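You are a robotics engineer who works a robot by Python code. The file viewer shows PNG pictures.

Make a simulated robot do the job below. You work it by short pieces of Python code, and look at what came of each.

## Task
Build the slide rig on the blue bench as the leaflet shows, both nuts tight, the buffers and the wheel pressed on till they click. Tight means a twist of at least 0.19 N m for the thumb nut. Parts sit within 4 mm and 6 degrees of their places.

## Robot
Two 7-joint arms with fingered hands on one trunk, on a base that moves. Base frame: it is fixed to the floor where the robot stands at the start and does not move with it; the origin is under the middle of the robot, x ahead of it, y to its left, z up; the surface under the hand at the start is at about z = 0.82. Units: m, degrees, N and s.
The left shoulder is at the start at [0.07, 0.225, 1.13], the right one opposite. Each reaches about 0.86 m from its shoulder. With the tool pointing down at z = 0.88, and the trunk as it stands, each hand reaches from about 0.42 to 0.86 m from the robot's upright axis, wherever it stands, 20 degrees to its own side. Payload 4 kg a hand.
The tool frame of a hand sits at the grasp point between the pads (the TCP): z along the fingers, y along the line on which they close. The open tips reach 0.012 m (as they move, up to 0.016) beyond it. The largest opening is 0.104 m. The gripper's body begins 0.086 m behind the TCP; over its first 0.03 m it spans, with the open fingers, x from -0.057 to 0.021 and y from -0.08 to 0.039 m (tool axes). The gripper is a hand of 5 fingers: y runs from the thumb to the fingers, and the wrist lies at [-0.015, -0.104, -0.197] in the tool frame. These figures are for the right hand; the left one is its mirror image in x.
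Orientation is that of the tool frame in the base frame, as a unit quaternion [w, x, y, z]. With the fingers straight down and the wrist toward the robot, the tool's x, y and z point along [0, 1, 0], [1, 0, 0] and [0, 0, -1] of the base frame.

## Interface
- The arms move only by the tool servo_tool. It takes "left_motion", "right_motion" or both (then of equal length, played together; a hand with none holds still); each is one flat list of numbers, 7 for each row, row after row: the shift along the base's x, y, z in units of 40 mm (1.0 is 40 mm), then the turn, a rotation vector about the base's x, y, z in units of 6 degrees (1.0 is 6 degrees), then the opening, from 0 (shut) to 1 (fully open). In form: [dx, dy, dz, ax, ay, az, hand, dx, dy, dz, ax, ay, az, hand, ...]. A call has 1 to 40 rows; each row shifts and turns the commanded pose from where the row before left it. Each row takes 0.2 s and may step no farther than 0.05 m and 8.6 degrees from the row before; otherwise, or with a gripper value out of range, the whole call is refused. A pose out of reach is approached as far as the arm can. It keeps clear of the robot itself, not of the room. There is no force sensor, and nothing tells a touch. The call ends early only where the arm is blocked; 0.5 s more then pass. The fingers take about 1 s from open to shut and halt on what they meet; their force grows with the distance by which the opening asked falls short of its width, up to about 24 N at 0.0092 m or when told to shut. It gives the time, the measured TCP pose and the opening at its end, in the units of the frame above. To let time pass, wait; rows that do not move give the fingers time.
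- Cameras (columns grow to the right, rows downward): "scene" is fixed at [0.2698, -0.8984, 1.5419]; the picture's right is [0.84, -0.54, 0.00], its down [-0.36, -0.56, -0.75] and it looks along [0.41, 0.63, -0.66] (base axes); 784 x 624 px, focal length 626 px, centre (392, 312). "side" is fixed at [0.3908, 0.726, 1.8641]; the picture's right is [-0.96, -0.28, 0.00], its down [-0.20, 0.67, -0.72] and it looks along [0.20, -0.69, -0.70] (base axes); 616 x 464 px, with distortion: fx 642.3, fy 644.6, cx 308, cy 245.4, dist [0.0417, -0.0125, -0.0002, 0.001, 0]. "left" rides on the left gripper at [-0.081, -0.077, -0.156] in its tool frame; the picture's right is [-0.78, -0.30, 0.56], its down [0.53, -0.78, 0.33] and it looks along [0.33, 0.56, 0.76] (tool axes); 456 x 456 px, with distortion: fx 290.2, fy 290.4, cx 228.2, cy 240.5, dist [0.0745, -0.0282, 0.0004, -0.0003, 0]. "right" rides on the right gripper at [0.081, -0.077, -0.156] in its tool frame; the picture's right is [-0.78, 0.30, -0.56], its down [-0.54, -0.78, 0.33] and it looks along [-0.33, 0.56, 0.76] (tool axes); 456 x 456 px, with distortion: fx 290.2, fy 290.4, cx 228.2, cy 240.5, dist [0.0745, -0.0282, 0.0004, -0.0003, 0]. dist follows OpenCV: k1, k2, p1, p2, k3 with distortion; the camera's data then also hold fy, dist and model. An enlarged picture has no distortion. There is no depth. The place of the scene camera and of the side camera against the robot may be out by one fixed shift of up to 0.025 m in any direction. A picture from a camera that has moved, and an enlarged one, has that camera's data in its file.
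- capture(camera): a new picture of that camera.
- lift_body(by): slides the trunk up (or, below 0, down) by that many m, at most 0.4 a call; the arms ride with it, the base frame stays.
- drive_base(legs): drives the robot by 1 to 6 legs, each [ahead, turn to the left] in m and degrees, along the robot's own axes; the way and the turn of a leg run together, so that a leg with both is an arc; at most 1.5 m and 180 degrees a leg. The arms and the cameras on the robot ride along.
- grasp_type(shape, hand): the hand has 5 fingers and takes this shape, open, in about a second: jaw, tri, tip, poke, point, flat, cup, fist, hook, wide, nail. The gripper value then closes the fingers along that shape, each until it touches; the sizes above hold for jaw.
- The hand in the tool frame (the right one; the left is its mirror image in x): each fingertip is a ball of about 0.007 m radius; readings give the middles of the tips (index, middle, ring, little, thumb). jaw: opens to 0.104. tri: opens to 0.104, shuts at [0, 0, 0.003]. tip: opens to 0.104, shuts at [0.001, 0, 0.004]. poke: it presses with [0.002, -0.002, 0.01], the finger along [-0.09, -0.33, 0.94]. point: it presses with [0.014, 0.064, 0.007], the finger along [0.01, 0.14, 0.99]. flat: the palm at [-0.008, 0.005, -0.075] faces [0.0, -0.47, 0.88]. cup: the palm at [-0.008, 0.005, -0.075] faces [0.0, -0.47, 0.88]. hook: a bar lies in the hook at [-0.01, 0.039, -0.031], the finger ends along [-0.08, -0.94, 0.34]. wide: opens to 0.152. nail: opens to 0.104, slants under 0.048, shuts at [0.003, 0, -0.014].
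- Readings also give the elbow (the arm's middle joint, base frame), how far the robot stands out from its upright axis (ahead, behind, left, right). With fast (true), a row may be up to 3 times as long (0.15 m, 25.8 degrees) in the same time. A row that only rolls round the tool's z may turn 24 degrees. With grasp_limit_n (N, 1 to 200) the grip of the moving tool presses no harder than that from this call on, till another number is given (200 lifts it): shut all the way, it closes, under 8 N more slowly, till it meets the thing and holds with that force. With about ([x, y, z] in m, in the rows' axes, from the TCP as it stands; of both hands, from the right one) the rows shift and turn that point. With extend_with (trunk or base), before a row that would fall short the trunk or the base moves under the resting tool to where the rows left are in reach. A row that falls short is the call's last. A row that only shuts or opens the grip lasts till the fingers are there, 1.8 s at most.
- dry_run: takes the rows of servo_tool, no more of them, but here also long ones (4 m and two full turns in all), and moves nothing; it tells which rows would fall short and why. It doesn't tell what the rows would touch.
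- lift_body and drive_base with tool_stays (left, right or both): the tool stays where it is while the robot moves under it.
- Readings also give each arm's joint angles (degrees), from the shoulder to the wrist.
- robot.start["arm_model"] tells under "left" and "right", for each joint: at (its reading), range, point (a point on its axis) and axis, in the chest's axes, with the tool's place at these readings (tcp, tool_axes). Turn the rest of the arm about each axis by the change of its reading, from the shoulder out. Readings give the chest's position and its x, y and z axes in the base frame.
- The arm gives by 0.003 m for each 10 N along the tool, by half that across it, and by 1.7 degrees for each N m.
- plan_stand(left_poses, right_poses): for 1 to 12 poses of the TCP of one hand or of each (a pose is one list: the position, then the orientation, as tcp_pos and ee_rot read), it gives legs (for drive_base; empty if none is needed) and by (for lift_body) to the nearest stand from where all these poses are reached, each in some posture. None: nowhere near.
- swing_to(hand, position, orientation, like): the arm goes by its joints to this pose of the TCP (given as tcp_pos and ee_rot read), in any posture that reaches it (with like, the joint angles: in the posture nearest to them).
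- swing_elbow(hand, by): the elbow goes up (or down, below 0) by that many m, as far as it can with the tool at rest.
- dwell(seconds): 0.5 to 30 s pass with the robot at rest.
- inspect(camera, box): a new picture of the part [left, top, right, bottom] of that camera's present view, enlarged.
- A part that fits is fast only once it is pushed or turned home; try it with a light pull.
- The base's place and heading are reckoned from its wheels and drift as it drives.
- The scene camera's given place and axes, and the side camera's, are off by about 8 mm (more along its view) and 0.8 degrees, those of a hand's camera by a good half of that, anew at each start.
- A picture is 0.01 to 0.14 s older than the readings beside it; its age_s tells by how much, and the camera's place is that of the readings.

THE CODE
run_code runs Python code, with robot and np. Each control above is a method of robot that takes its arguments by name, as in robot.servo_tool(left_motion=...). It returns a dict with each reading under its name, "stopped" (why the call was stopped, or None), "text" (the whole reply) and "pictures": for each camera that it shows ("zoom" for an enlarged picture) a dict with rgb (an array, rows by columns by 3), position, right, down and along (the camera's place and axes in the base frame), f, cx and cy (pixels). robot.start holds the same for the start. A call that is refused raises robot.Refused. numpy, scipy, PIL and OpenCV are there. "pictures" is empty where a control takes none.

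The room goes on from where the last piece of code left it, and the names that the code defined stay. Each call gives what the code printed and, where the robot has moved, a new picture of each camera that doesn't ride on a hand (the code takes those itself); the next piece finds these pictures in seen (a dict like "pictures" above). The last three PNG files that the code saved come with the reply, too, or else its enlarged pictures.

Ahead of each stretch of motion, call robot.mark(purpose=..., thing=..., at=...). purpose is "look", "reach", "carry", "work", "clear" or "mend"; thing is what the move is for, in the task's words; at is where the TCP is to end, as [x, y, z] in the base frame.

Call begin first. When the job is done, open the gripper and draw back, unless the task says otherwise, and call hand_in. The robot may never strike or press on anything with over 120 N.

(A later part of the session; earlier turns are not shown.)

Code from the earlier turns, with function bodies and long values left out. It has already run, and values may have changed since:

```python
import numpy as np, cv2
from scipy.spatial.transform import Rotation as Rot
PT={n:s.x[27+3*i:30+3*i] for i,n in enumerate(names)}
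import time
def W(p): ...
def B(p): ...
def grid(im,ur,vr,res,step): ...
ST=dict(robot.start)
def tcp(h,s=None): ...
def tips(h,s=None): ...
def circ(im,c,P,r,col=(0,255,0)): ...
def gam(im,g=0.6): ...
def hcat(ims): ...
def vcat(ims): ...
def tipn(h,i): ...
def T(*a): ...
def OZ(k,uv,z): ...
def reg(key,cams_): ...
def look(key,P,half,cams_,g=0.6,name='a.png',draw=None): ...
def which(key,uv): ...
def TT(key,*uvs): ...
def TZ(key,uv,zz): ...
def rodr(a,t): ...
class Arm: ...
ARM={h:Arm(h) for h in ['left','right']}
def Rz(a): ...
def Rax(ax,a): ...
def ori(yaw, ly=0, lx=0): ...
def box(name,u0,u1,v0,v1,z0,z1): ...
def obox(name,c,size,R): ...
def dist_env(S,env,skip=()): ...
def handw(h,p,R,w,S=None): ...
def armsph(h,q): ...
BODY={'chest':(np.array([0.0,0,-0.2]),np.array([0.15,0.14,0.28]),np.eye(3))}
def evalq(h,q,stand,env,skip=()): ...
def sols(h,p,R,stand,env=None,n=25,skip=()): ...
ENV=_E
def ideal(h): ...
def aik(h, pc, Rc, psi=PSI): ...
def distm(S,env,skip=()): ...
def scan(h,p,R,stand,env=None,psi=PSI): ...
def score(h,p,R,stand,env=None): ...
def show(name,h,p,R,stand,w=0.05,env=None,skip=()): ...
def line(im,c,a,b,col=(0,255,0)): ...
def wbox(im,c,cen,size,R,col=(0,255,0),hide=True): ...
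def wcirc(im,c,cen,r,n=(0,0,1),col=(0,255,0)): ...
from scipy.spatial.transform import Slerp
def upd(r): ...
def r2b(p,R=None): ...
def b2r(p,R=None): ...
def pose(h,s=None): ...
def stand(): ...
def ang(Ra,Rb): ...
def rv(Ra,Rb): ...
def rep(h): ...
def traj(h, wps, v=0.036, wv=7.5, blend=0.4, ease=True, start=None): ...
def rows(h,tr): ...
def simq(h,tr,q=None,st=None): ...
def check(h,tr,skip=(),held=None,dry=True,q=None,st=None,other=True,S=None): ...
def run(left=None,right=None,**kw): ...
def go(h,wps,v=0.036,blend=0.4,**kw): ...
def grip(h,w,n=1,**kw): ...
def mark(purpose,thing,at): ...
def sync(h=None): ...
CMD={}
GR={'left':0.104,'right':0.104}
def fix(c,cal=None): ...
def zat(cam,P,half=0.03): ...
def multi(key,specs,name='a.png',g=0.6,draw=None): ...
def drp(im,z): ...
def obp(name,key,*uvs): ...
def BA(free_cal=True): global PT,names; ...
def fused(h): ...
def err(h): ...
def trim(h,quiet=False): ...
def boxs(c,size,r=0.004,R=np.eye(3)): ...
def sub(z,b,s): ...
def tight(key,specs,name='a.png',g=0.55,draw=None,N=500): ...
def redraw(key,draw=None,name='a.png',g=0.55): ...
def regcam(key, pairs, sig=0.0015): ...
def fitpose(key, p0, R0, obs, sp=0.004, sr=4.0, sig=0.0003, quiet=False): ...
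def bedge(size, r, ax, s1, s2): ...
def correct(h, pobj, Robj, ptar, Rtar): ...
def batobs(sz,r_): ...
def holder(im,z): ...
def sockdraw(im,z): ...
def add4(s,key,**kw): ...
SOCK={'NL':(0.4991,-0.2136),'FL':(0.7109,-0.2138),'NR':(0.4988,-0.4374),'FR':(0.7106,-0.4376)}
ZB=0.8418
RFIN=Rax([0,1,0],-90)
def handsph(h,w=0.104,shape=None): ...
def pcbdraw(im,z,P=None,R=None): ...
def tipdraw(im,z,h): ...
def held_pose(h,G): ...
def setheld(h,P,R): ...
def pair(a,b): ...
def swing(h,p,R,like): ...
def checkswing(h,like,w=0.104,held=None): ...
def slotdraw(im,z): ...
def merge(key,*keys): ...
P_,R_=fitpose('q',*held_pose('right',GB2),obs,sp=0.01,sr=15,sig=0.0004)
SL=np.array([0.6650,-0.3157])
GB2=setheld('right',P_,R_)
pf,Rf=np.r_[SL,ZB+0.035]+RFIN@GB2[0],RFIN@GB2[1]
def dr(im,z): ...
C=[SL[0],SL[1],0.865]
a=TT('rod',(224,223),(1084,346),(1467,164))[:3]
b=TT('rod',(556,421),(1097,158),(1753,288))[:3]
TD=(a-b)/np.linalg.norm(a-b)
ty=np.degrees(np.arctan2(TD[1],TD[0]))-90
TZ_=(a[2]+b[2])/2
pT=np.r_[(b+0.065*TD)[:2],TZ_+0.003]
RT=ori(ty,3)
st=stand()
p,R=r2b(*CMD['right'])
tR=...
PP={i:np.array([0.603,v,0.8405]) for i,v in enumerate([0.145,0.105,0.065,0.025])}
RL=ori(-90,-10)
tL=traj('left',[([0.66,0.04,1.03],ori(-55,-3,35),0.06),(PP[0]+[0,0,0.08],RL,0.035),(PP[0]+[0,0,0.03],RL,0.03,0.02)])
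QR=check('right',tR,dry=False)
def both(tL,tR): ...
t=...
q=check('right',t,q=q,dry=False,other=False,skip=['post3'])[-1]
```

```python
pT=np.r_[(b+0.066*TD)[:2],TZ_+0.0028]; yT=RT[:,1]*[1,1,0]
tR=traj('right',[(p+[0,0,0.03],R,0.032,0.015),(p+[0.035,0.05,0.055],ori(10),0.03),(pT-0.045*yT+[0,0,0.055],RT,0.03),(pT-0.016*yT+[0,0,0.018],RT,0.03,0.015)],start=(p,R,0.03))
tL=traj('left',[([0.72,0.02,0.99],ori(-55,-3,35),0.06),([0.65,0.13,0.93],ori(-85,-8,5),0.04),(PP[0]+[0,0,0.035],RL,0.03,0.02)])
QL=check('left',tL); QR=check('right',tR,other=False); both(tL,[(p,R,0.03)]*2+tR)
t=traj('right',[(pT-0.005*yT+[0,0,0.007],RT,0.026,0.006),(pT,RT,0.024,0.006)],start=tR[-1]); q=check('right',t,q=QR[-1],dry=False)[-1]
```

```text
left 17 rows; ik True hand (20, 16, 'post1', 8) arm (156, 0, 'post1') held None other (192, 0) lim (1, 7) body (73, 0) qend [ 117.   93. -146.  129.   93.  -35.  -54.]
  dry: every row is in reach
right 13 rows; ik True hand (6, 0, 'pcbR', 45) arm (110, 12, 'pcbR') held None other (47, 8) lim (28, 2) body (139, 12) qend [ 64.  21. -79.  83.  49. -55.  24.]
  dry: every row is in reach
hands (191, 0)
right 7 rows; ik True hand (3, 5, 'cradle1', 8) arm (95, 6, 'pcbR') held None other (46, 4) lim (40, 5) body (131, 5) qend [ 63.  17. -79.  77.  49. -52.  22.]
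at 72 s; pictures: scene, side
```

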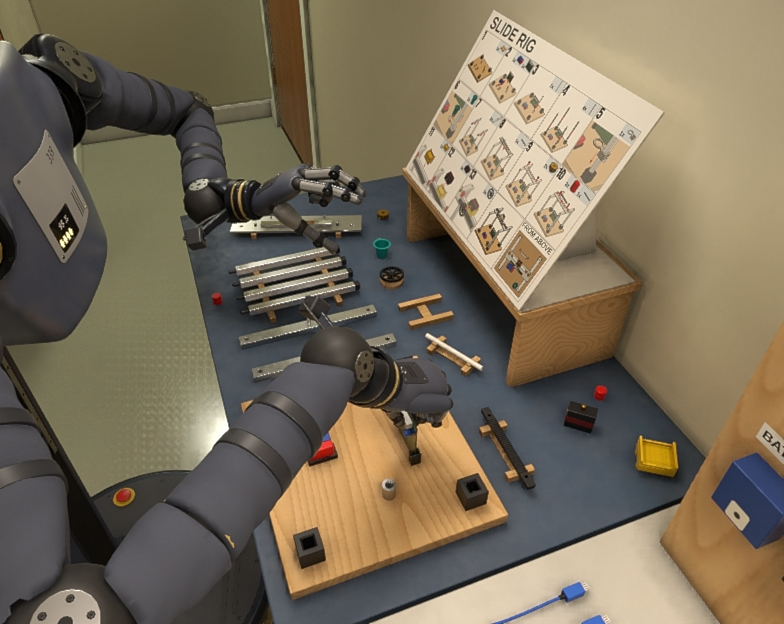

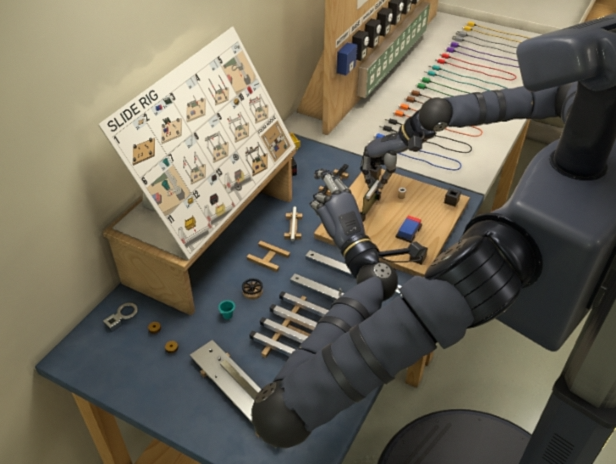

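```python
def quality(h,tr,q=None,held=None,skip=(),mask=(0,0),st=None,SO=None):
    st=stand() if st is None else st; Q,OK=simq(h,tr,q,st)
    if not all(OK): return None
    c=np.array([st[0],st[1],st[3]]); Rs=Rz(st[2]); lim=ARM[h].lim; Q=np.array(Q); n=len(tr)
    m=np.degrees(np.minimum(Q-lim[:,0],lim[:,1]-Q)).min(1)
    dh=[];SA=[]
    Hs={}
    for i in range(mask[0],n-mask[1]):
        p,R,g=tr[i]; k=round(max(g,0.005),2)
        if k not in Hs: Hs[k]=handsph(h,k) if held is None else np.r_[handsph(h,k),held]
        dh.append(np.c_[p+Hs[k][:,:3]@R.T,Hs[k][:,3]])
    for qq in Q: SA.append(armsph(h,qq))
    SA=np.array(SA); dh=np.concatenate(dh); A=SA.reshape(-1,4); A=np.c_[c+A[:,:3]@Rs.T,A[:,3]]
    d1=distm(dh,ENV,skip)[0].min(); d2=distm(A,ENV,skip)[0].min(); d3=distm(SA[:,3:].reshape(-1,4),BODY)[0].min()
    d4=1
    if SO is not None:
        X=np.r_[dh[::3],A[::2]]; d4=(np.linalg.norm(X[:,None,:3]-SO[None,:,:3],axis=2)-X[:,None,3]-SO[None,:,3]).min()
    q0=np.radians(ST[h+'_joint angles']) if q is None else q
    dq=np.degrees(np.abs(np.diff(np.r_[[q0],Q],axis=0)))
    return dict(m=m[min(3,n-1):].min(),mend=m[-1],hand=d1,arm=d2,body=d3,other=d4,travel=dq.sum(),jump=dq.max(),n=n,Q=Q)
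def otherS(h):
    oh='left' if h=='right' else 'right'; st=stand(); c=np.array([st[0],st[1],st[3]]); Rs=Rz(st[2])
    SA=armsph(oh,np.radians(ST[oh+'_joint angles'])); return np.r_[handw(oh,*pose(oh),ST[oh+'_grip_width'])[::2],np.c_[c+SA[:,:3]@Rs.T,SA[:,3]]]
def autopath(h,pre,post,start=None,q=None,held=None,skip=(),mask=(2,2),nv=1,N=50,clear=0.03,other=True,via0=None,extra=None,st=None,**kw):
    s0=(r2b(*CMD[h])+(GR[h],)) if start is None else start
    a=s0
    for w in pre: a=(a[0] if w[0] is None else np.array(w[0],float),a[1] if w[1] is None else w[1])
    b=post[0]; sl=Slerp([0,1],Rot.from_matrix([a[1],b[1]])); fr=np.linspace(0,1,nv+2)[1:-1]
    base=[(a[0]*(1-f)+np.array(b[0])*f,sl(f).as_matrix()) for f in fr] if via0 is None else [(np.array(v[0],float),v[1]) for v in via0]
    SO=otherS(h) if other else None; g0=pre[-1][2] if pre and len(pre[-1])>2 and pre[-1][2] is not None else s0[2]; g1=b[2] if len(b)>2 and b[2] is not None else g0
    def mk(x): return traj(h,list(pre)+[(p+xx[:3],Rot.from_rotvec(xx[3:]).as_matrix()@R,g0+(g1-g0)*(i+1)/(len(base)+1)) for i,((p,R),xx) in enumerate(zip(base,x))]+list(post),start=s0,**kw)
    def cost(x):
        tr=mk(x); r=quality(h,tr,q,held,skip,mask,st,SO)
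        if r is None: return 1e4,tr,r
        pen=lambda v,t: max(0,1-v/t)
        return r['n']*2+r['travel']/25+150*pen(r['hand'],clear)+150*pen(r['arm'],0.05)+60*pen(r['body'],0.06)+100*pen(r['other'],0.06)+60*pen(r['m'],18)+30*pen(r['mend'],25)+max(0,r['jump']-14)*2+(extra(r) if extra else 0),tr,r
    rg=np.random.default_rng(1); x=np.zeros((len(base),6)); best=cost(x)
    for i in range(N):
        s_=1.0 if i<N/2 or best[0]>=1e4 else 0.4
        y=x+rg.normal(size=x.shape)*s_*np.array([0.035]*3+[0.25]*3)*(rg.random(x.shape)<0.7); c=cost(y)
        if c[0]<best[0]: best=c; x=y
    r=best[2]
    if r is None: print('no path'); return best[1],None
    print(h,'auto',{k:(round(float(v*1000)) if k in('hand','arm','body','other') else round(float(v))) for k,v in r.items() if k!='Q'},'qend',np.degrees(r['Q'][-1]).round())
    return best[1],r['Q'][-1]
t0=time.time()
tL,qL=autopath('left',[],[(PP[0]+[0,0,0.07],RL,0.032),(PP[0]+[0,0,0.035],RL,0.03,0.02)],via0=[([0.68,0.04,0.97],ori(-45,-3,10))],N=60); print(time.time()-t0)
check('left',tL,dry=False); both(tL,[(p,R,0.03)]*2+tR)
```

```text
left auto {'m': 7, 'mend': 15, 'hand': 31, 'arm': 156, 'body': 87, 'other': 221, 'travel': 541, 'jump': 17, 'n': 18} qend [  89.   92. -119.  129.   94.  -33.  -54.]
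3.8804636001586914
left 18 rows; ik True hand (20, 17, 'post1', 8) arm (156, 0, 'post1') held None other (192, 0) lim (4, 0) body (73, 0) qend [  89.   92. -119.  129.   94.  -33.  -54.]
hands (165, 10)
at 72 s; pictures: none, as the robot has not moved
```

```python
def likeq(h,p,R,psi,b=1,st=None):
    s=scan(h,p,R,stand() if st is None else st); i=np.argmin(abs(s['psi']-psi)); print('like',np.degrees(s['q'][i,b]).round(),'lim',s['m'][i,b].round(),'el',s['el'][i].round(2)); return np.degrees(s['q'][i,b])
pre=PP[0]+[0.01,0,0.09]; like=likeq('left',pre,RL,65); checkswing('left',like,0.09)
```

```text
like [-18.  59.  17. 132.  87. -75. -51.] lim 12.0 el [0.36 0.44 1.05]
[[0.67, -0.08, 1.05], [0.71, -0.02, 1.0], [0.72, 0.03, 0.95], [0.71, 0.08, 0.91], [0.68, 0.11, 0.89], [0.65, 0.13, 0.89], [0.62, 0.14, 0.92]]
left 20 rows; ik True hand (26, 13, 'post2', 8) arm (153, 0, 'post1') held None other (191, 0) lim (4, 0) body (70, 0) qend [ 63.  94. -82. 132. 101. -41. -53.]
at 72 s; pictures: none, as the robot has not moved
```

```python
pre=PP[0]+[0.015,0,0.095]; like=likeq('left',pre,RL,70)
mark('clear','circuit board',pre)
swing('left',pre,RL,like); trim('left')
mark('clear','circuit board',p+[0,0,0.03])
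grip('right',0.03)
mark('reach','tube',pT)
run(right=tR); trim('right'); print(ST['right_fingertips'])
def cyl(im,z,a,b,r,col=(0,255,0)):
    a=np.array(a);b=np.array(b); n=b-a; wcirc(im,z,a,r,n,col); wcirc(im,z,b,r,n,col)
    e=np.cross(n,B(fix(z)['position'])-a); e*=r/np.linalg.norm(e); line(im,z,a+e,b+e,col); line(im,z,a-e,b-e,col)
TA,TB=a,b
def dr(im,z): cyl(im,z,TA,TB,0.0035); tipdraw(im,z,'right'); pcbdraw(im,z,np.r_[SL,ZB+0.035],RFIN)
tight('t1',[('right',pT,0.06),('side',pT+[0,0,0.01],0.05),('scene',pT+[0,0,0.01],0.05),('side',[SL[0],SL[1],0.875],0.06)],N=480,draw=dr)
```

```text
like [-19.  64.  16. 131.  89. -70. -50.] lim 13.0 el [0.37 0.45 1.07]
left t=75.8 tcp [0.6177 0.1442 0.9356] err mm [-0.3 -0.8  0.1] deg [ 0.19 -0.02 -0.01] w 0.0899 q [-18.4, 64.1, 16.1, 130.9, 89.1, -70.5, -50.0] el [0.368 0.448 1.073]
left reading-cmd [-0.4  0.3  0.2] [ 0.19 -0.03 -0.01]
right t=77.5 tcp [ 0.6646 -0.3366  0.907 ] err mm [-0.  -0.9  0.7] deg [ 0.09 -0.12 -0.04] w 0.0286 q [56.8, 56.2, -70.2, 114.6, 51.7, -54.5, 41.2] el [ 0.317 -0.583  1.105]
right t=80.5 tcp [ 0.785  -0.1846  0.8593] err mm [-0.8 -0.3  0.1] deg [0.04 0.07 0.05] w 0.0286 q [64.4, 20.7, -79.5, 83.0, 49.1, -54.6, 24.3] el [ 0.466 -0.448  1.075]
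right reading-cmd [-0.7 -0.3 -0.1] [0.04 0.07 0.05]
[[0.0089, 0.0226, 0.0051], [-0.0087, 0.0221, 0.0045], [-0.0248, -0.0067, -0.0545], [-0.0356, -0.0086, -0.0617], [0.0, -0.0228, 0.0027]]
at 81 s; pictures: scene, side, a.png
```

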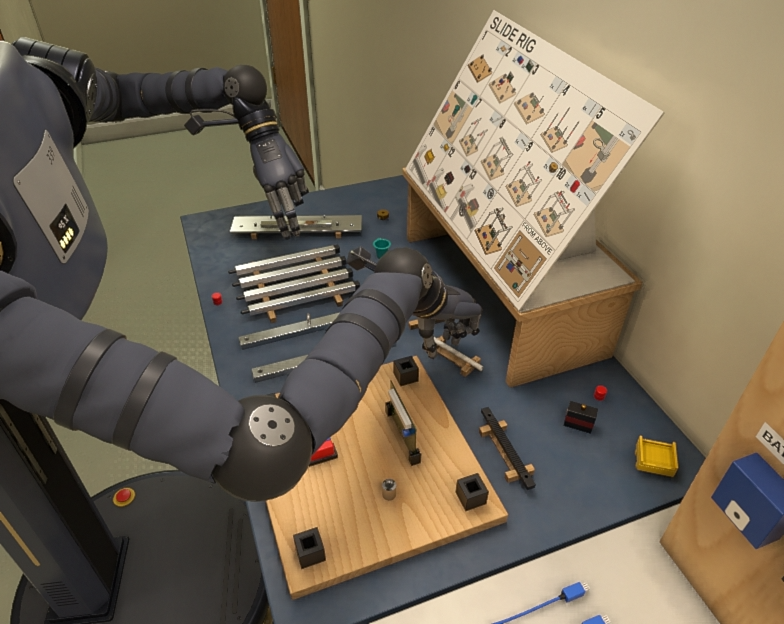

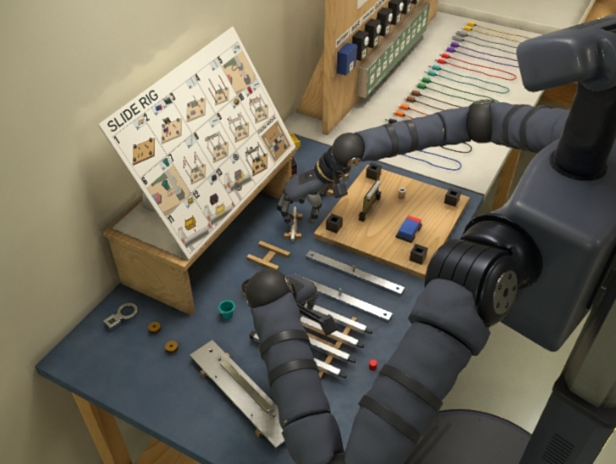

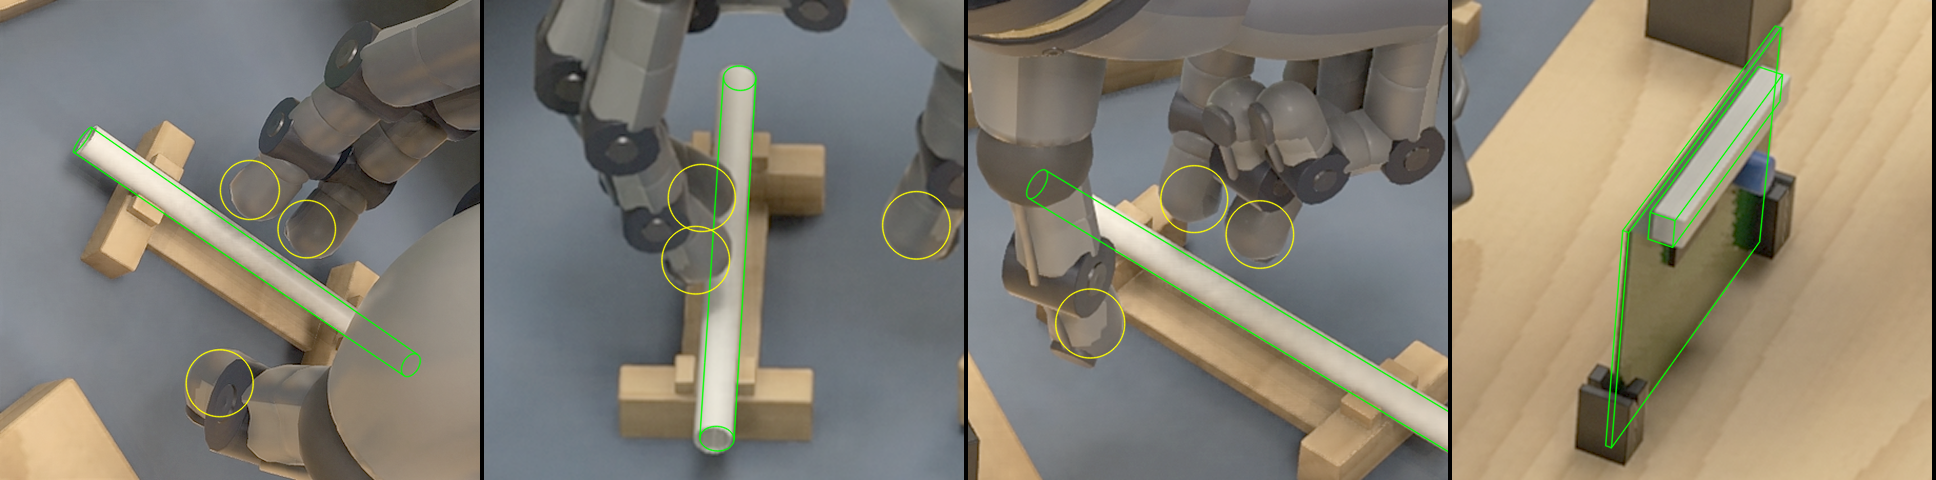

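```python
pT[2]+=0.0003
go('right',[(pT-0.005*yT+[0,0,0.007],RT,0.026,0.006),(pT,RT,0.022,0.006)])
grip('right',0.0,grasp_limit_n=7); print(ST['right_fingertips'])
mark('carry','tube',[0.615,-0.396,0.908])
go('right',[(pT+[0,0,0.008],RT,None,0.006),(pT-0.015*yT+[0,0,0.02],RT,None,0.01)]); print(ST['right_fingertips'])
# tube frame: z along the tube, origin at its lower (right) end
RTB=np.c_[np.cross([0,0,1.],TD),[0,0,1.],TD]; GT=(RTB.T@(pT-TB),RTB.T@RT); print(np.linalg.det(RTB),GT[0])
def dr(im,z):
    P,R=held_pose('right',GT); cyl(im,z,P,P+R@[0,0,0.112],0.004)
C=pT+[-0.01,0,0.02]
tight('t1',[('right',C,0.07),('side',C,0.06),('scene',C,0.06)],N=480,draw=dr)
```

```text
right t=82.3 tcp [ 0.7995 -0.1776  0.8416] err mm [-0.5 -0.5  0.1] deg [0.04 0.07 0.05] w 0.0208 q [63.5, 17.5, -79.8, 77.2, 49.0, -52.1, 22.3] el [ 0.475 -0.434  1.07 ]
right t=83.6 tcp [ 0.7998 -0.1779  0.842 ] err mm [-0.2 -0.9  0.5] deg [0.04 0.07 0.05] w 0.0023 q [63.6, 17.5, -79.8, 77.1, 49.0, -52.1, 22.3] el [ 0.475 -0.434  1.07 ]
[[0.0074, 0.0094, 0.0044], [-0.0087, 0.0084, 0.0036], [-0.025, -0.0078, -0.0555], [-0.0369, -0.0085, -0.0629], [0.0002, -0.0098, 0.0032]]
right t=85.3 tcp [ 0.7857 -0.1835  0.8625] err mm [-0.9  0.3  1. ] deg [0.04 0.07 0.05] w 0.0029 q [64.4, 20.5, -78.9, 82.8, 49.2, -55.0, 23.9] el [ 0.47  -0.447  1.078]
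[[0.0074, 0.0094, 0.0044], [-0.0088, 0.0075, 0.0048], [-0.0257, -0.0059, -0.0647], [-0.0381, -0.0049, -0.0711], [0.0, -0.0089, 0.0032]]
0.9999977539759864 [0.    0.003 0.066]
at 85 s; pictures: scene, side, a.png
```

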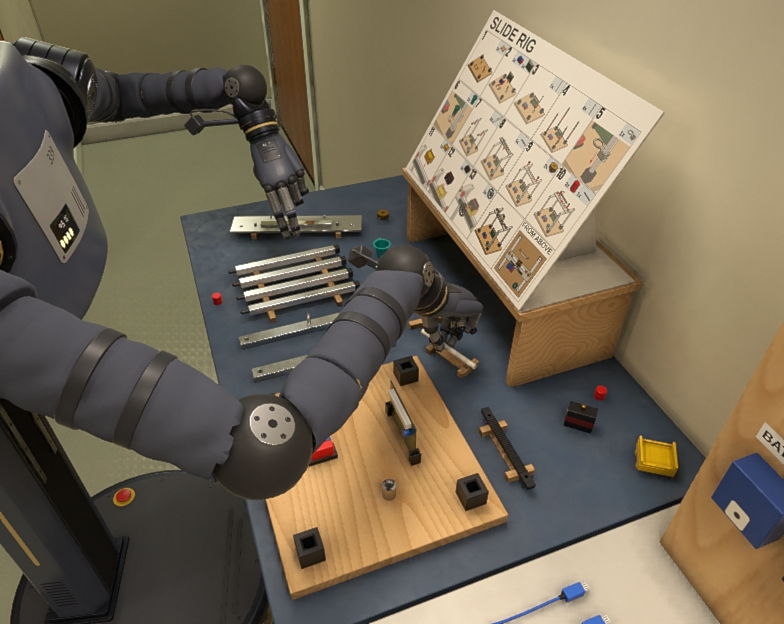

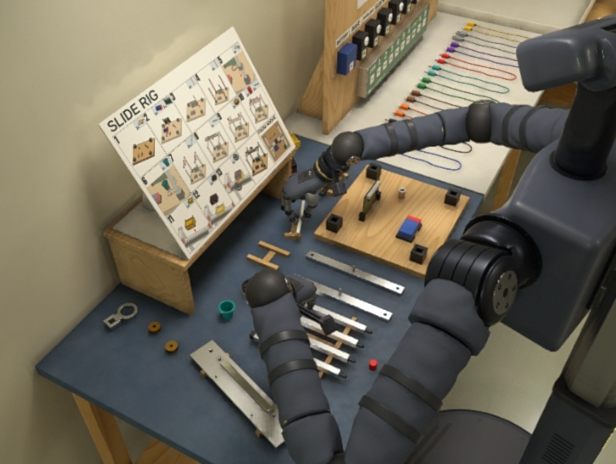

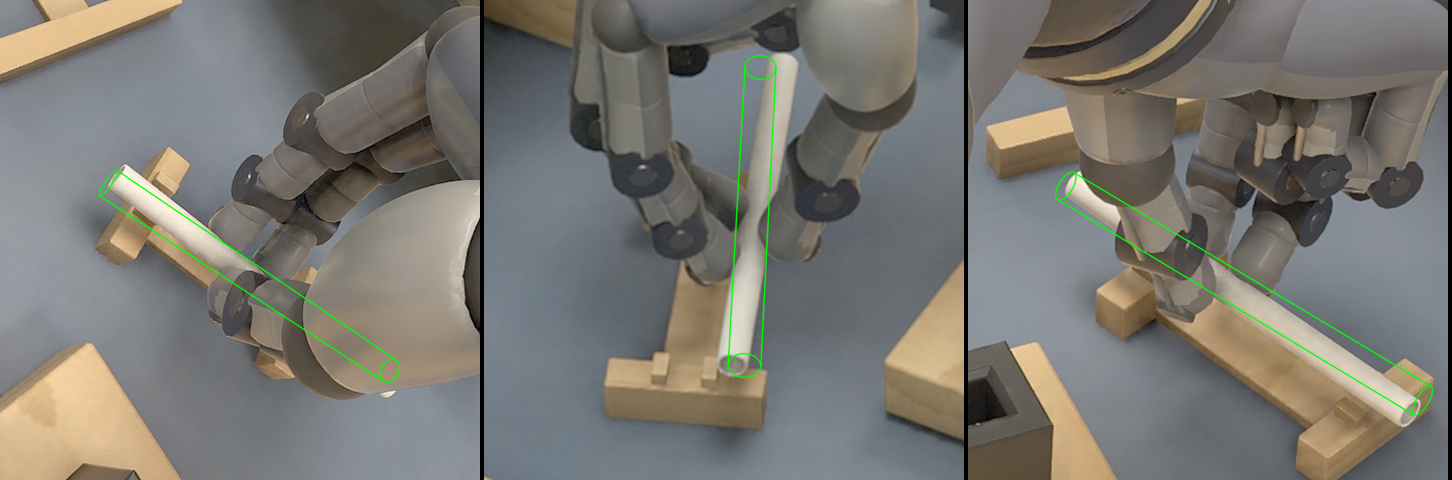

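```python
P_,R_=fitpose('t1',*held_pose('right',GT),[('p',[0,0,0],(783,66),(1410,412)),('p',[0,0,0.112],(733,365),(1072,186),(120,178))],sp=0.005,sr=6,sig=0.0004); GT=setheld('right',P_,R_)
ENV.pop('tube',None)
def minrot(a,b):
    a=np.array(a,float);b=np.array(b,float); c=np.cross(a,b); n=np.linalg.norm(c)
    return np.eye(3) if n<1e-9 else Rax(c,np.degrees(np.arctan2(n,a@b)))
def upright(G,Rn):
    ax=Rn@G[1].T@[0,0,1]; R=minrot(ax,[0,0,1])@Rn; return R
WS=B(PT['wsock']); Rt=upright(GT,ori(0,-87)); pt=np.r_[WS[:2],ZB]+Rt@GT[1].T@GT[0]; print(pt)
heldT=np.array([list(GT[1].T@(np.array([0,0,t])-GT[0]))+[0.004] for t in np.linspace(0.004,0.108,10)])
p,R=r2b(*CMD['right'])
tr,q=autopath('right',[(p+[-0.035,-0.015,0.035],R)],[(pt+[0,0,0.06],Rt,None),(pt+[0,0,0.029],Rt,None,0.012)],held=heldT,mask=(3,5),N=60)
check('right',tr,held=heldT);
```

```text
fit p [ 0.8118 -0.2459  0.8589] d mm [-4.8 -3.3  0.3] d deg [-0.44 -0.22 -4.28] sd [0.3 0.2 0.4] [2.5 5.4 0.2] 
  res mm [ 0.3  0.3 -0.1  0.4 -0.1  0.1  0.3  0.1  0.1 -0.2  0.7  0.5 -0.7 -1.2 -0.4]
[ 0.6157 -0.3986  0.9088]
right auto {'m': 21, 'mend': 22, 'hand': 21, 'arm': 69, 'body': 141, 'other': 254, 'travel': 524, 'jump': 13, 'n': 27} qend [ 10.  46. -16.  80. 142. -64. -15.]
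right 27 rows; ik True hand (13, 0, 'shelf', 27) arm (69, 26, 'bench') held (7, 26, 'wsock') other (208, 0) lim (21, 23) body (141, 0) qend [ 10.  46. -16.  80. 142. -64. -15.]
  dry: every row is in reach
at 85 s; pictures: scene, side
```

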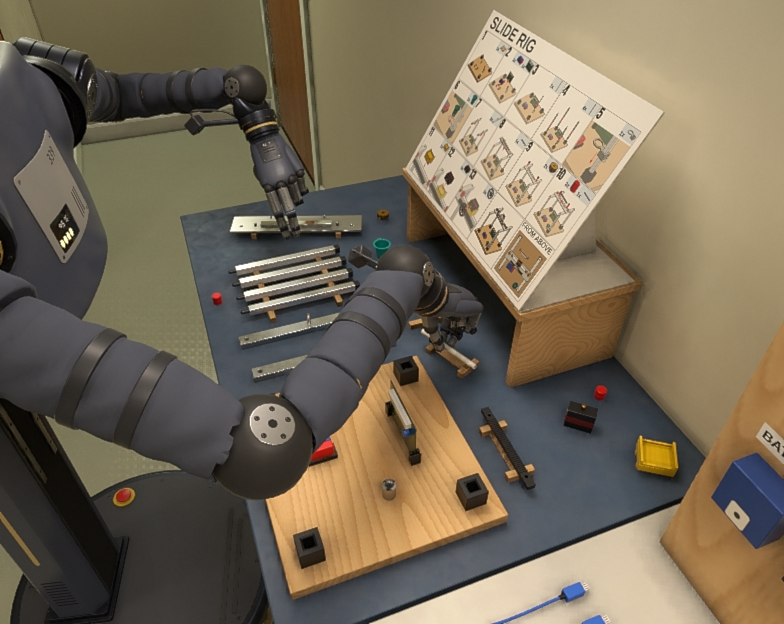

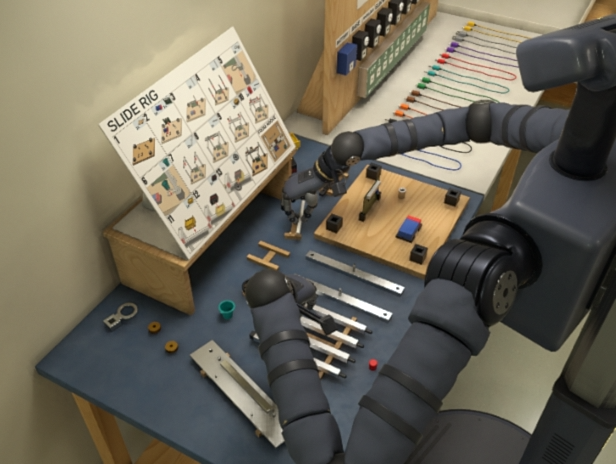

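```python
def dry(h,tr):
    t=tr if len(tr)<=40 else [tr[int(round(i))] for i in np.linspace(0,len(tr)-1,40)]
    s=robot.dry_run(**{h+'_motion':rows(h,t)})['text'].split('\n')[0]
    if not s.startswith('every'): raise RuntimeError(s)
mark('carry','tube',pt)
run(right=tr); trim('right')
def dr(im,z):
    P,R=held_pose('right',GT); cyl(im,z,P,P+R@[0,0,0.112],0.004); wcirc(im,z,WS,0.0085,col=(255,255,0))
C=WS+[0,0,0.05]
tight('t2',[('right',C,0.075),('side',C,0.065),('scene',C,0.065)],N=560,draw=dr)
```

```text
right t=91.0 tcp [ 0.6155 -0.4002  0.9367] err mm [-0.2 -1.5 -1.1] deg [-0.14  0.06  0.12] w 0.0030 q [9.6, 45.4, -14.6, 79.5, 141.1, -64.7, -14.2] el [ 0.216 -0.522  0.98 ]
right reading-cmd [-0.5 -1.3 -0.9] [-0.14  0.06  0.12]
at 91 s; pictures: scene, side, a.png
```

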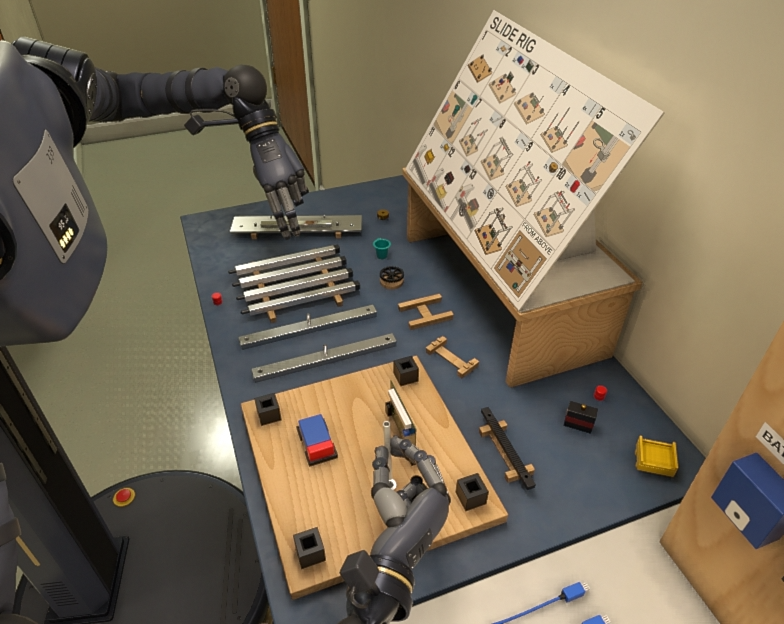

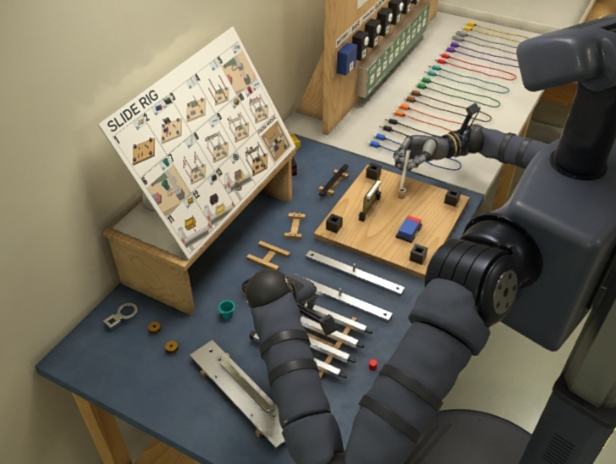

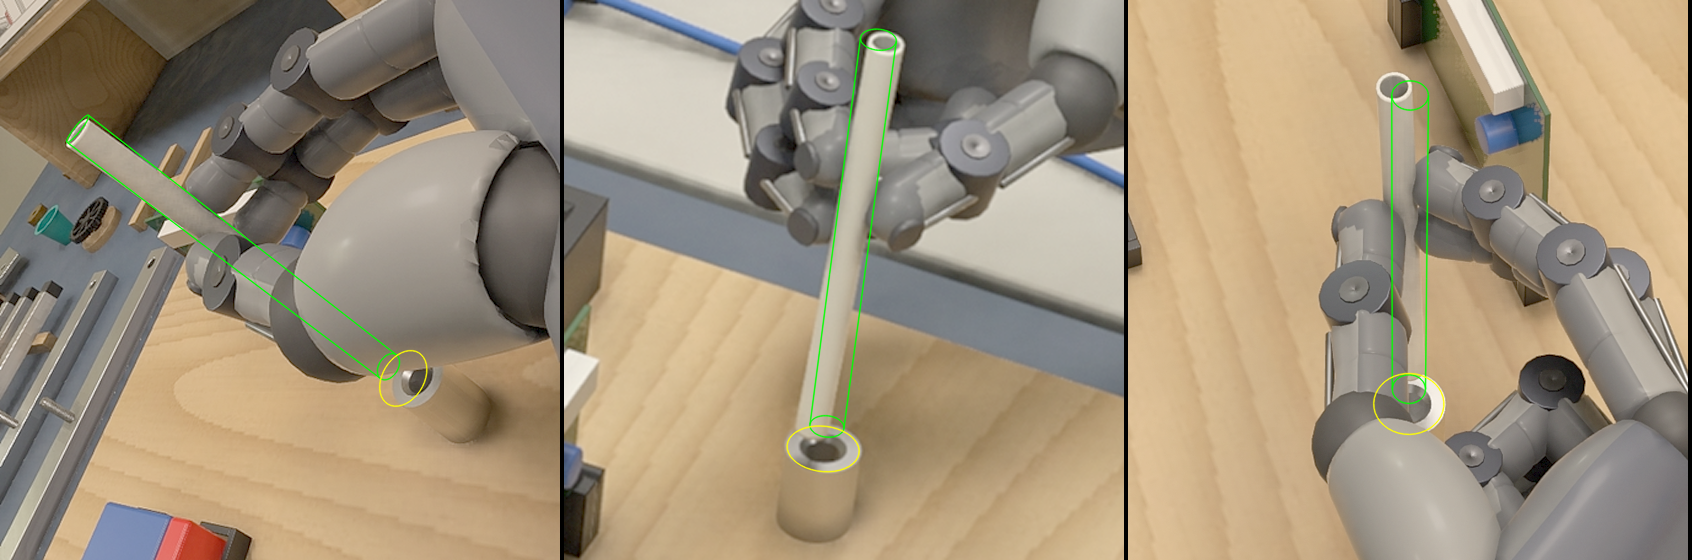

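```python
P,R=held_pose('right',GT); top=P+R@[0,0,0.112]
tight('t3',[('side',top,0.02),('scene',top-[0,0,0.01],0.02),('side',WS+[0,0,0.005],0.02),('scene',WS+[0,0,0.005],0.02)],N=420)
```

```text
at 91 s; pictures: a.png
```

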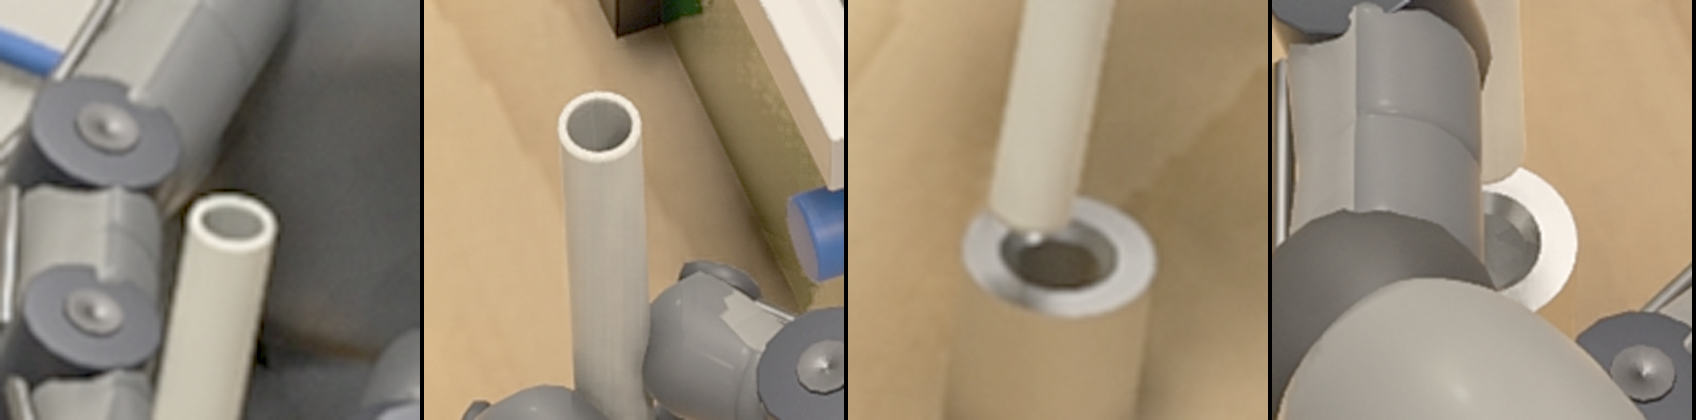

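```python
a=TT('t3',(232,224),(600,127)); b=TT('t3',(1033,204),(1487,148)); s_=TT('t3',(1060,256),(1494,240)); print(a,b,s_,np.linalg.norm(a[:3]-b[:3]))
D=minrot(a[:3]-b[:3],[0,0,1]); p,R=r2b(*CMD['right']); print(rv(D,np.eye(3)))
R1=D@R; p1=np.r_[s_[:2],b[2]]+D@(p-b[:3]); dz=ZB+0.001-b[2]
t=[(p1,R1,0.0)]*2+traj('right',[(p1+[0,0,dz],R1,None,0.005)],start=(p1,R1,0.0)); check('right',t,dry=False,skip=['wsock']); dry('right',t)
run(right=t); err('right'); print(ST['right_fingertips'])
def dr(im,z): cyl(im,z,np.r_[s_[:2],ZB],np.r_[s_[:2],ZB+0.112],0.004)
C=WS+[0,0,0.04]
tight('t2',[('side',C,0.065),('scene',C,0.065)],N=480,draw=dr)
```

```text
[ 0.6121 -0.3933  0.9838  0.0733] [ 0.6168 -0.3913  0.8726  0.0325] [ 0.6154 -0.3957  0.8639  0.5005] 0.11129151745192271
[-1.0423  2.3959  0.    ]
right 11 rows; ik True hand (18, 9, 'board', 28) arm (49, 10, 'bench') held None other (474, 0) lim (24, 0) body (189, 9) qend [ 11.  44. -17.  75. 140. -66. -15.]
right t=93.3 tcp [ 0.6172 -0.4019  0.908 ] err mm [0.3 0.2 0.1] deg [-0.02 -0.03  0.12] w 0.0026 q [10.6, 43.9, -16.1, 75.0, 139.1, -66.3, -15.2] el [ 0.221 -0.517  0.978]
right reading-cmd (bench axes) [[0.3, 0.2, 0.1], [0.4, -0.4, 1.7], [-1.0, 0.6, -0.6]] mean [-0.1  0.1  0.4]
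[[0.0075, 0.0084, 0.0041], [-0.0083, 0.0076, 0.0046], [-0.0259, -0.0039, -0.066], [-0.0381, -0.0049, -0.0711], [0.0002, -0.0083, 0.0033]]
at 93 s; pictures: scene, side, a.png
```

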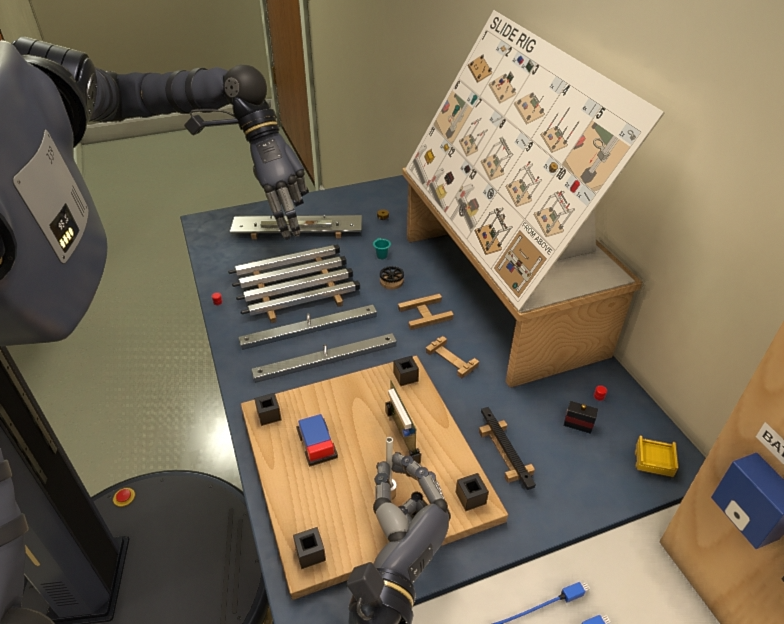

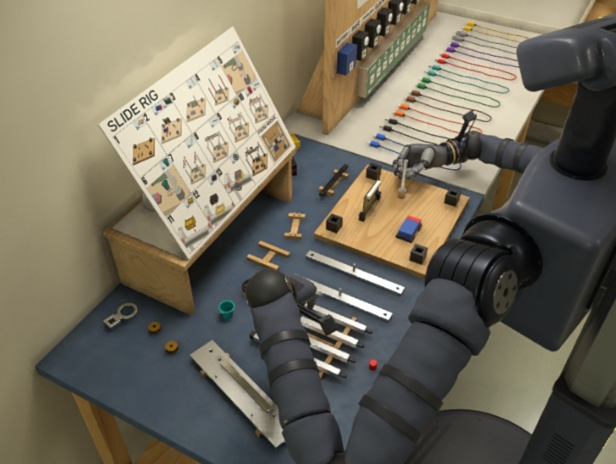

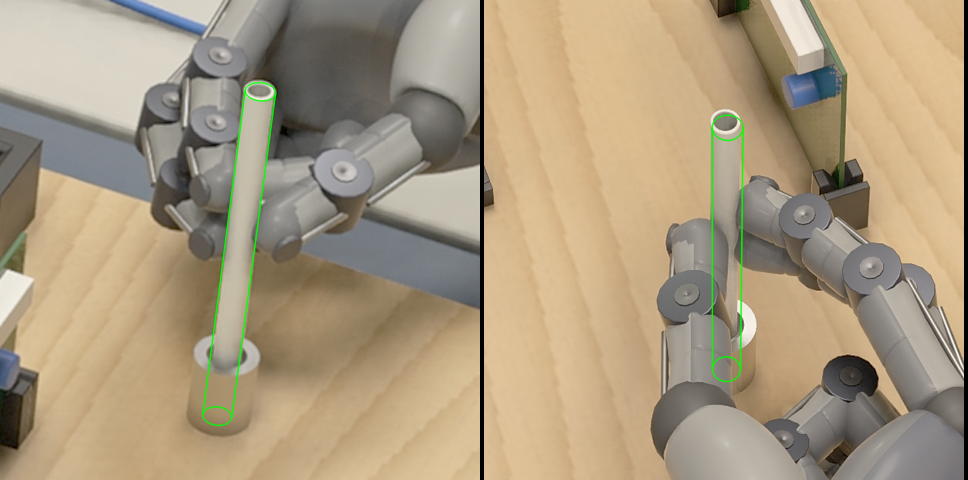

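```python
obox('tubeR',[s_[0],s_[1],ZB+0.056],[0.008,0.008,0.112],0)
print(TT('posts',(69,252),(1223,412)),TT('posts',(76,274),(1235,391)),TT('posts',(654,128),(814,229),(1585,78)),TT('posts',(661,148),(828,211),(1608,72)))
PV=[]
for uvs in [[(69,252),(76,274),(654,128),(661,148)],[(92,322),(100,345),(689,193),(697,213)],[(117,398),(124,421),(727,261),(736,282)],[(143,477),(151,502),(767,333),(777,355)]]:
    c=np.array([TZ('posts',u,0.8465) for u in uvs]); PV.append(c.mean(0)); print(c.mean(0),c[:2].mean(0)[:2],c[2:].mean(0)[:2])
# post frame: origin at foot centre, z toward the pin; lying: z=-u
RPO=Rax([0,1,0],-90)
FOOT={i:np.array([PV[i][0]+0.1,PV[i][1],0.8405]) for i in range(4)}
def postdraw(im,z,P,R,col=(0,255,0)):
    wbox(im,z,P+R@[0,0,0.1],[0.012,0.012,0.2],R,col); wcirc(im,z,P+R@[0,0,0.212],0.003,R[:,2],col)
def postgrasp(i,h):
    R=ori(90,10) if h=='right' else ori(-90,-10)
    return FOOT[i]+[-0.113,0,0.0032],R
p,R=r2b(*CMD['right'])
mark('clear','tube',[0.6,-0.44,1.0])
grip('right',0.03)
tR=traj('right',[(p-0.03*R[:,2]+[0,0,0.008],R,0.032,0.015),([0.6,-0.45,0.99],ori(15,-55),0.032)]); check('right',tR,dry=False); dry('right',tR)
pL,RL=postgrasp(0,'left'); tL=traj('left',[(pL+[0,0,0.05],RL,0.035,0.015),(pL+[0,0,0.02],RL,0.028,0.01)]); check('left',tL,dry=False); dry('left',tL)
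mark('reach','post',pL)
run(left=tL,right=tR); trim('left'); trim('right')
def dr(im,z):
    for i in range(4): postdraw(im,z,FOOT[i],RPO)
    tipdraw(im,z,'left')
tight('o1',[('left',pL,0.1),('scene',pL,0.11),('scene',WS+[0,0,0.04],0.07)],N=560,draw=dr)
```

```text
[0.5179 0.151  0.8465 0.3308] [0.5181 0.1391 0.8461 0.148 ] [0.7174 0.1515 0.8464 1.3715] [0.7166 0.1403 0.8459 0.7231]
[0.6176 0.1449 0.8465] [0.5182 0.1449] [0.7169 0.1449]
[0.6176 0.1054 0.8465] [0.5184 0.1056] [0.7169 0.1053]
[0.6178 0.0653 0.8465] [0.5184 0.0653] [0.7172 0.0654]
[0.618  0.025  0.8465] [0.5186 0.0249] [0.7174 0.0251]
right t=95.0 tcp [ 0.6174 -0.4019  0.908 ] err mm [0.5 0.3 0.1] deg [-0.02 -0.03  0.12] w 0.0292 q [10.7, 43.9, -16.1, 75.0, 139.1, -66.3, -15.1] el [ 0.221 -0.517  0.978]
right 10 rows; ik True hand (10, 0, 'tubeR', 45) arm (50, 0, 'bench') held None other (478, 0) lim (24, 2) body (188, 0) qend [ 28.  61. -22.  85. 123. -75.  -8.]
left 9 rows; ik True hand (11, 8, 'post1', 8) arm (172, 8, 'deck') held None other (478, 0) lim (13, 0) body (188, 4) qend [-24.  58.  10. 128.  81. -65. -57.]
left t=97.4 tcp [0.6047 0.1456 0.8632] err mm [ 0.2  0.7 -0.5] deg [ 0.18 -0.02  0.11] w 0.0301 q [-24.0, 58.2, 10.1, 128.0, 80.7, -64.8, -56.9] el [0.341 0.439 1.043]
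right t=97.4 tcp [ 0.6009 -0.4506  0.9898] err mm [ 0.9 -0.6 -0.2] deg [ 0.03  0.08 -0.2 ] w 0.0301 q [27.8, 60.6, -22.3, 85.0, 123.2, -75.0, -7.9] el [ 0.239 -0.583  1.068]
left reading-cmd [-0.   0.8 -0.3] [ 0.18 -0.03  0.11]
right reading-cmd [0.1 0.  0.4] [ 0.03  0.08 -0.2 ]
at 97 s; pictures: scene, side, a.png
```

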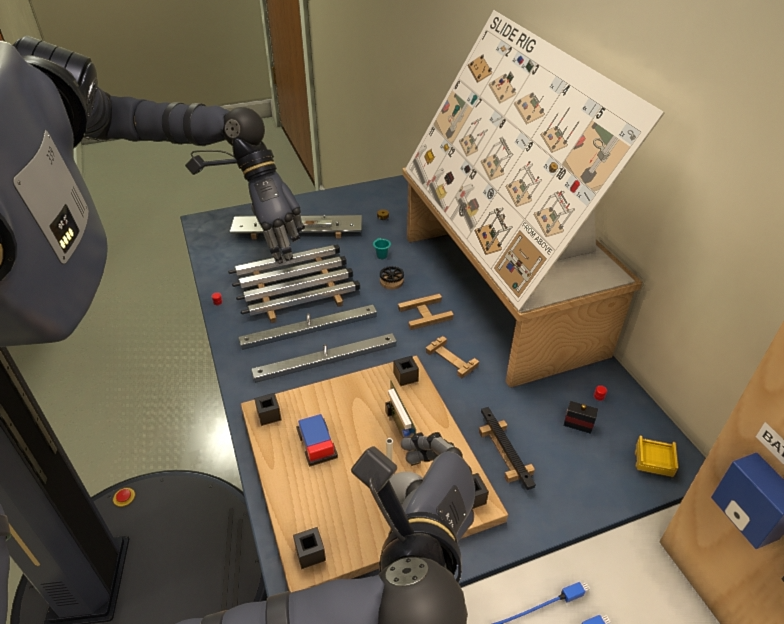

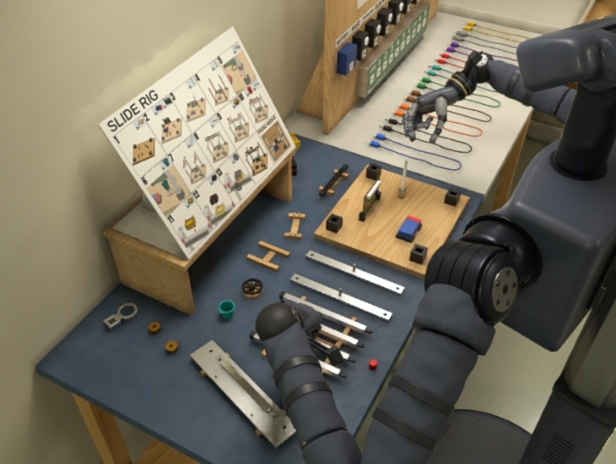

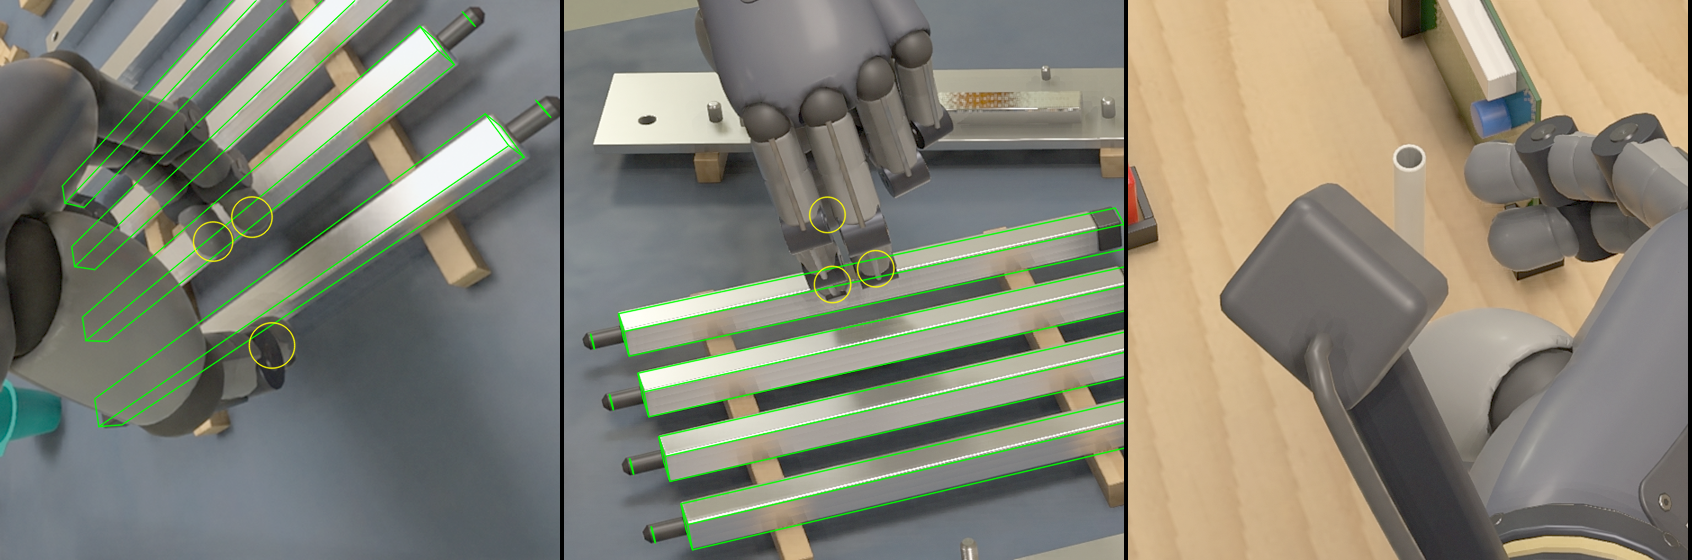

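```python
def pickpost(i,h,key='o2'):
    p,R=postgrasp(i,h)
    go(h,[(p,R,0.023,0.007)])
    grip(h,0.0,grasp_limit_n=16)
    mark('carry','post',p+[0,0,0.03])
    go(h,[(p+[0,0,0.03],R,None,0.012)]); print(ST[h+'_fingertips']); trim(h)
    ENV.pop('post%d'%i,None)
    G=(RPO.T@(p-FOOT[i]),RPO.T@R)
    def dr(im,z): postdraw(im,z,*held_pose(h,G))
    tight(key,[(h,p+[0,0,0.03],0.11),('scene',p+[0,0,0.03],0.125),('side',p+[0,0,0.03],0.125)],N=600,draw=dr)
    return G
GP=pickpost(0,'left')
```

```text
left t=98.9 tcp [0.6059 0.1461 0.845 ] err mm [1.3 1.2 1.3] deg [ 0.07 -0.04  0.1 ] w 0.0244 q [-23.8, 56.8, 7.4, 126.0, 79.1, -63.1, -59.0] el [0.339 0.433 1.04 ]
left t=100.2 tcp [0.6059 0.1452 0.8444] err mm [1.3 0.2 0.7] deg [ 0.19 -0.02 -0.01] w 0.0089 q [-23.8, 56.9, 7.3, 126.0, 79.0, -63.2, -58.9] el [0.339 0.433 1.04 ]
left t=101.6 tcp [0.6042 0.145  0.875 ] err mm [-0.3  0.1  1.3] deg [ 0.19 -0.02 -0.01] w 0.0085 q [-23.9, 59.0, 11.2, 129.1, 81.5, -65.3, -55.6] el [0.339 0.442 1.048]
[[-0.0079, 0.0109, 0.0025], [0.0083, 0.0102, 0.0047], [0.0259, -0.0047, -0.0647], [0.0371, -0.0064, -0.0711], [-0.0003, -0.0118, 0.0028]]
left reading-cmd [-0.2 -0.3  0.5] [ 0.19 -0.03 -0.01]
at 102 s; pictures: scene, side, a.png
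```

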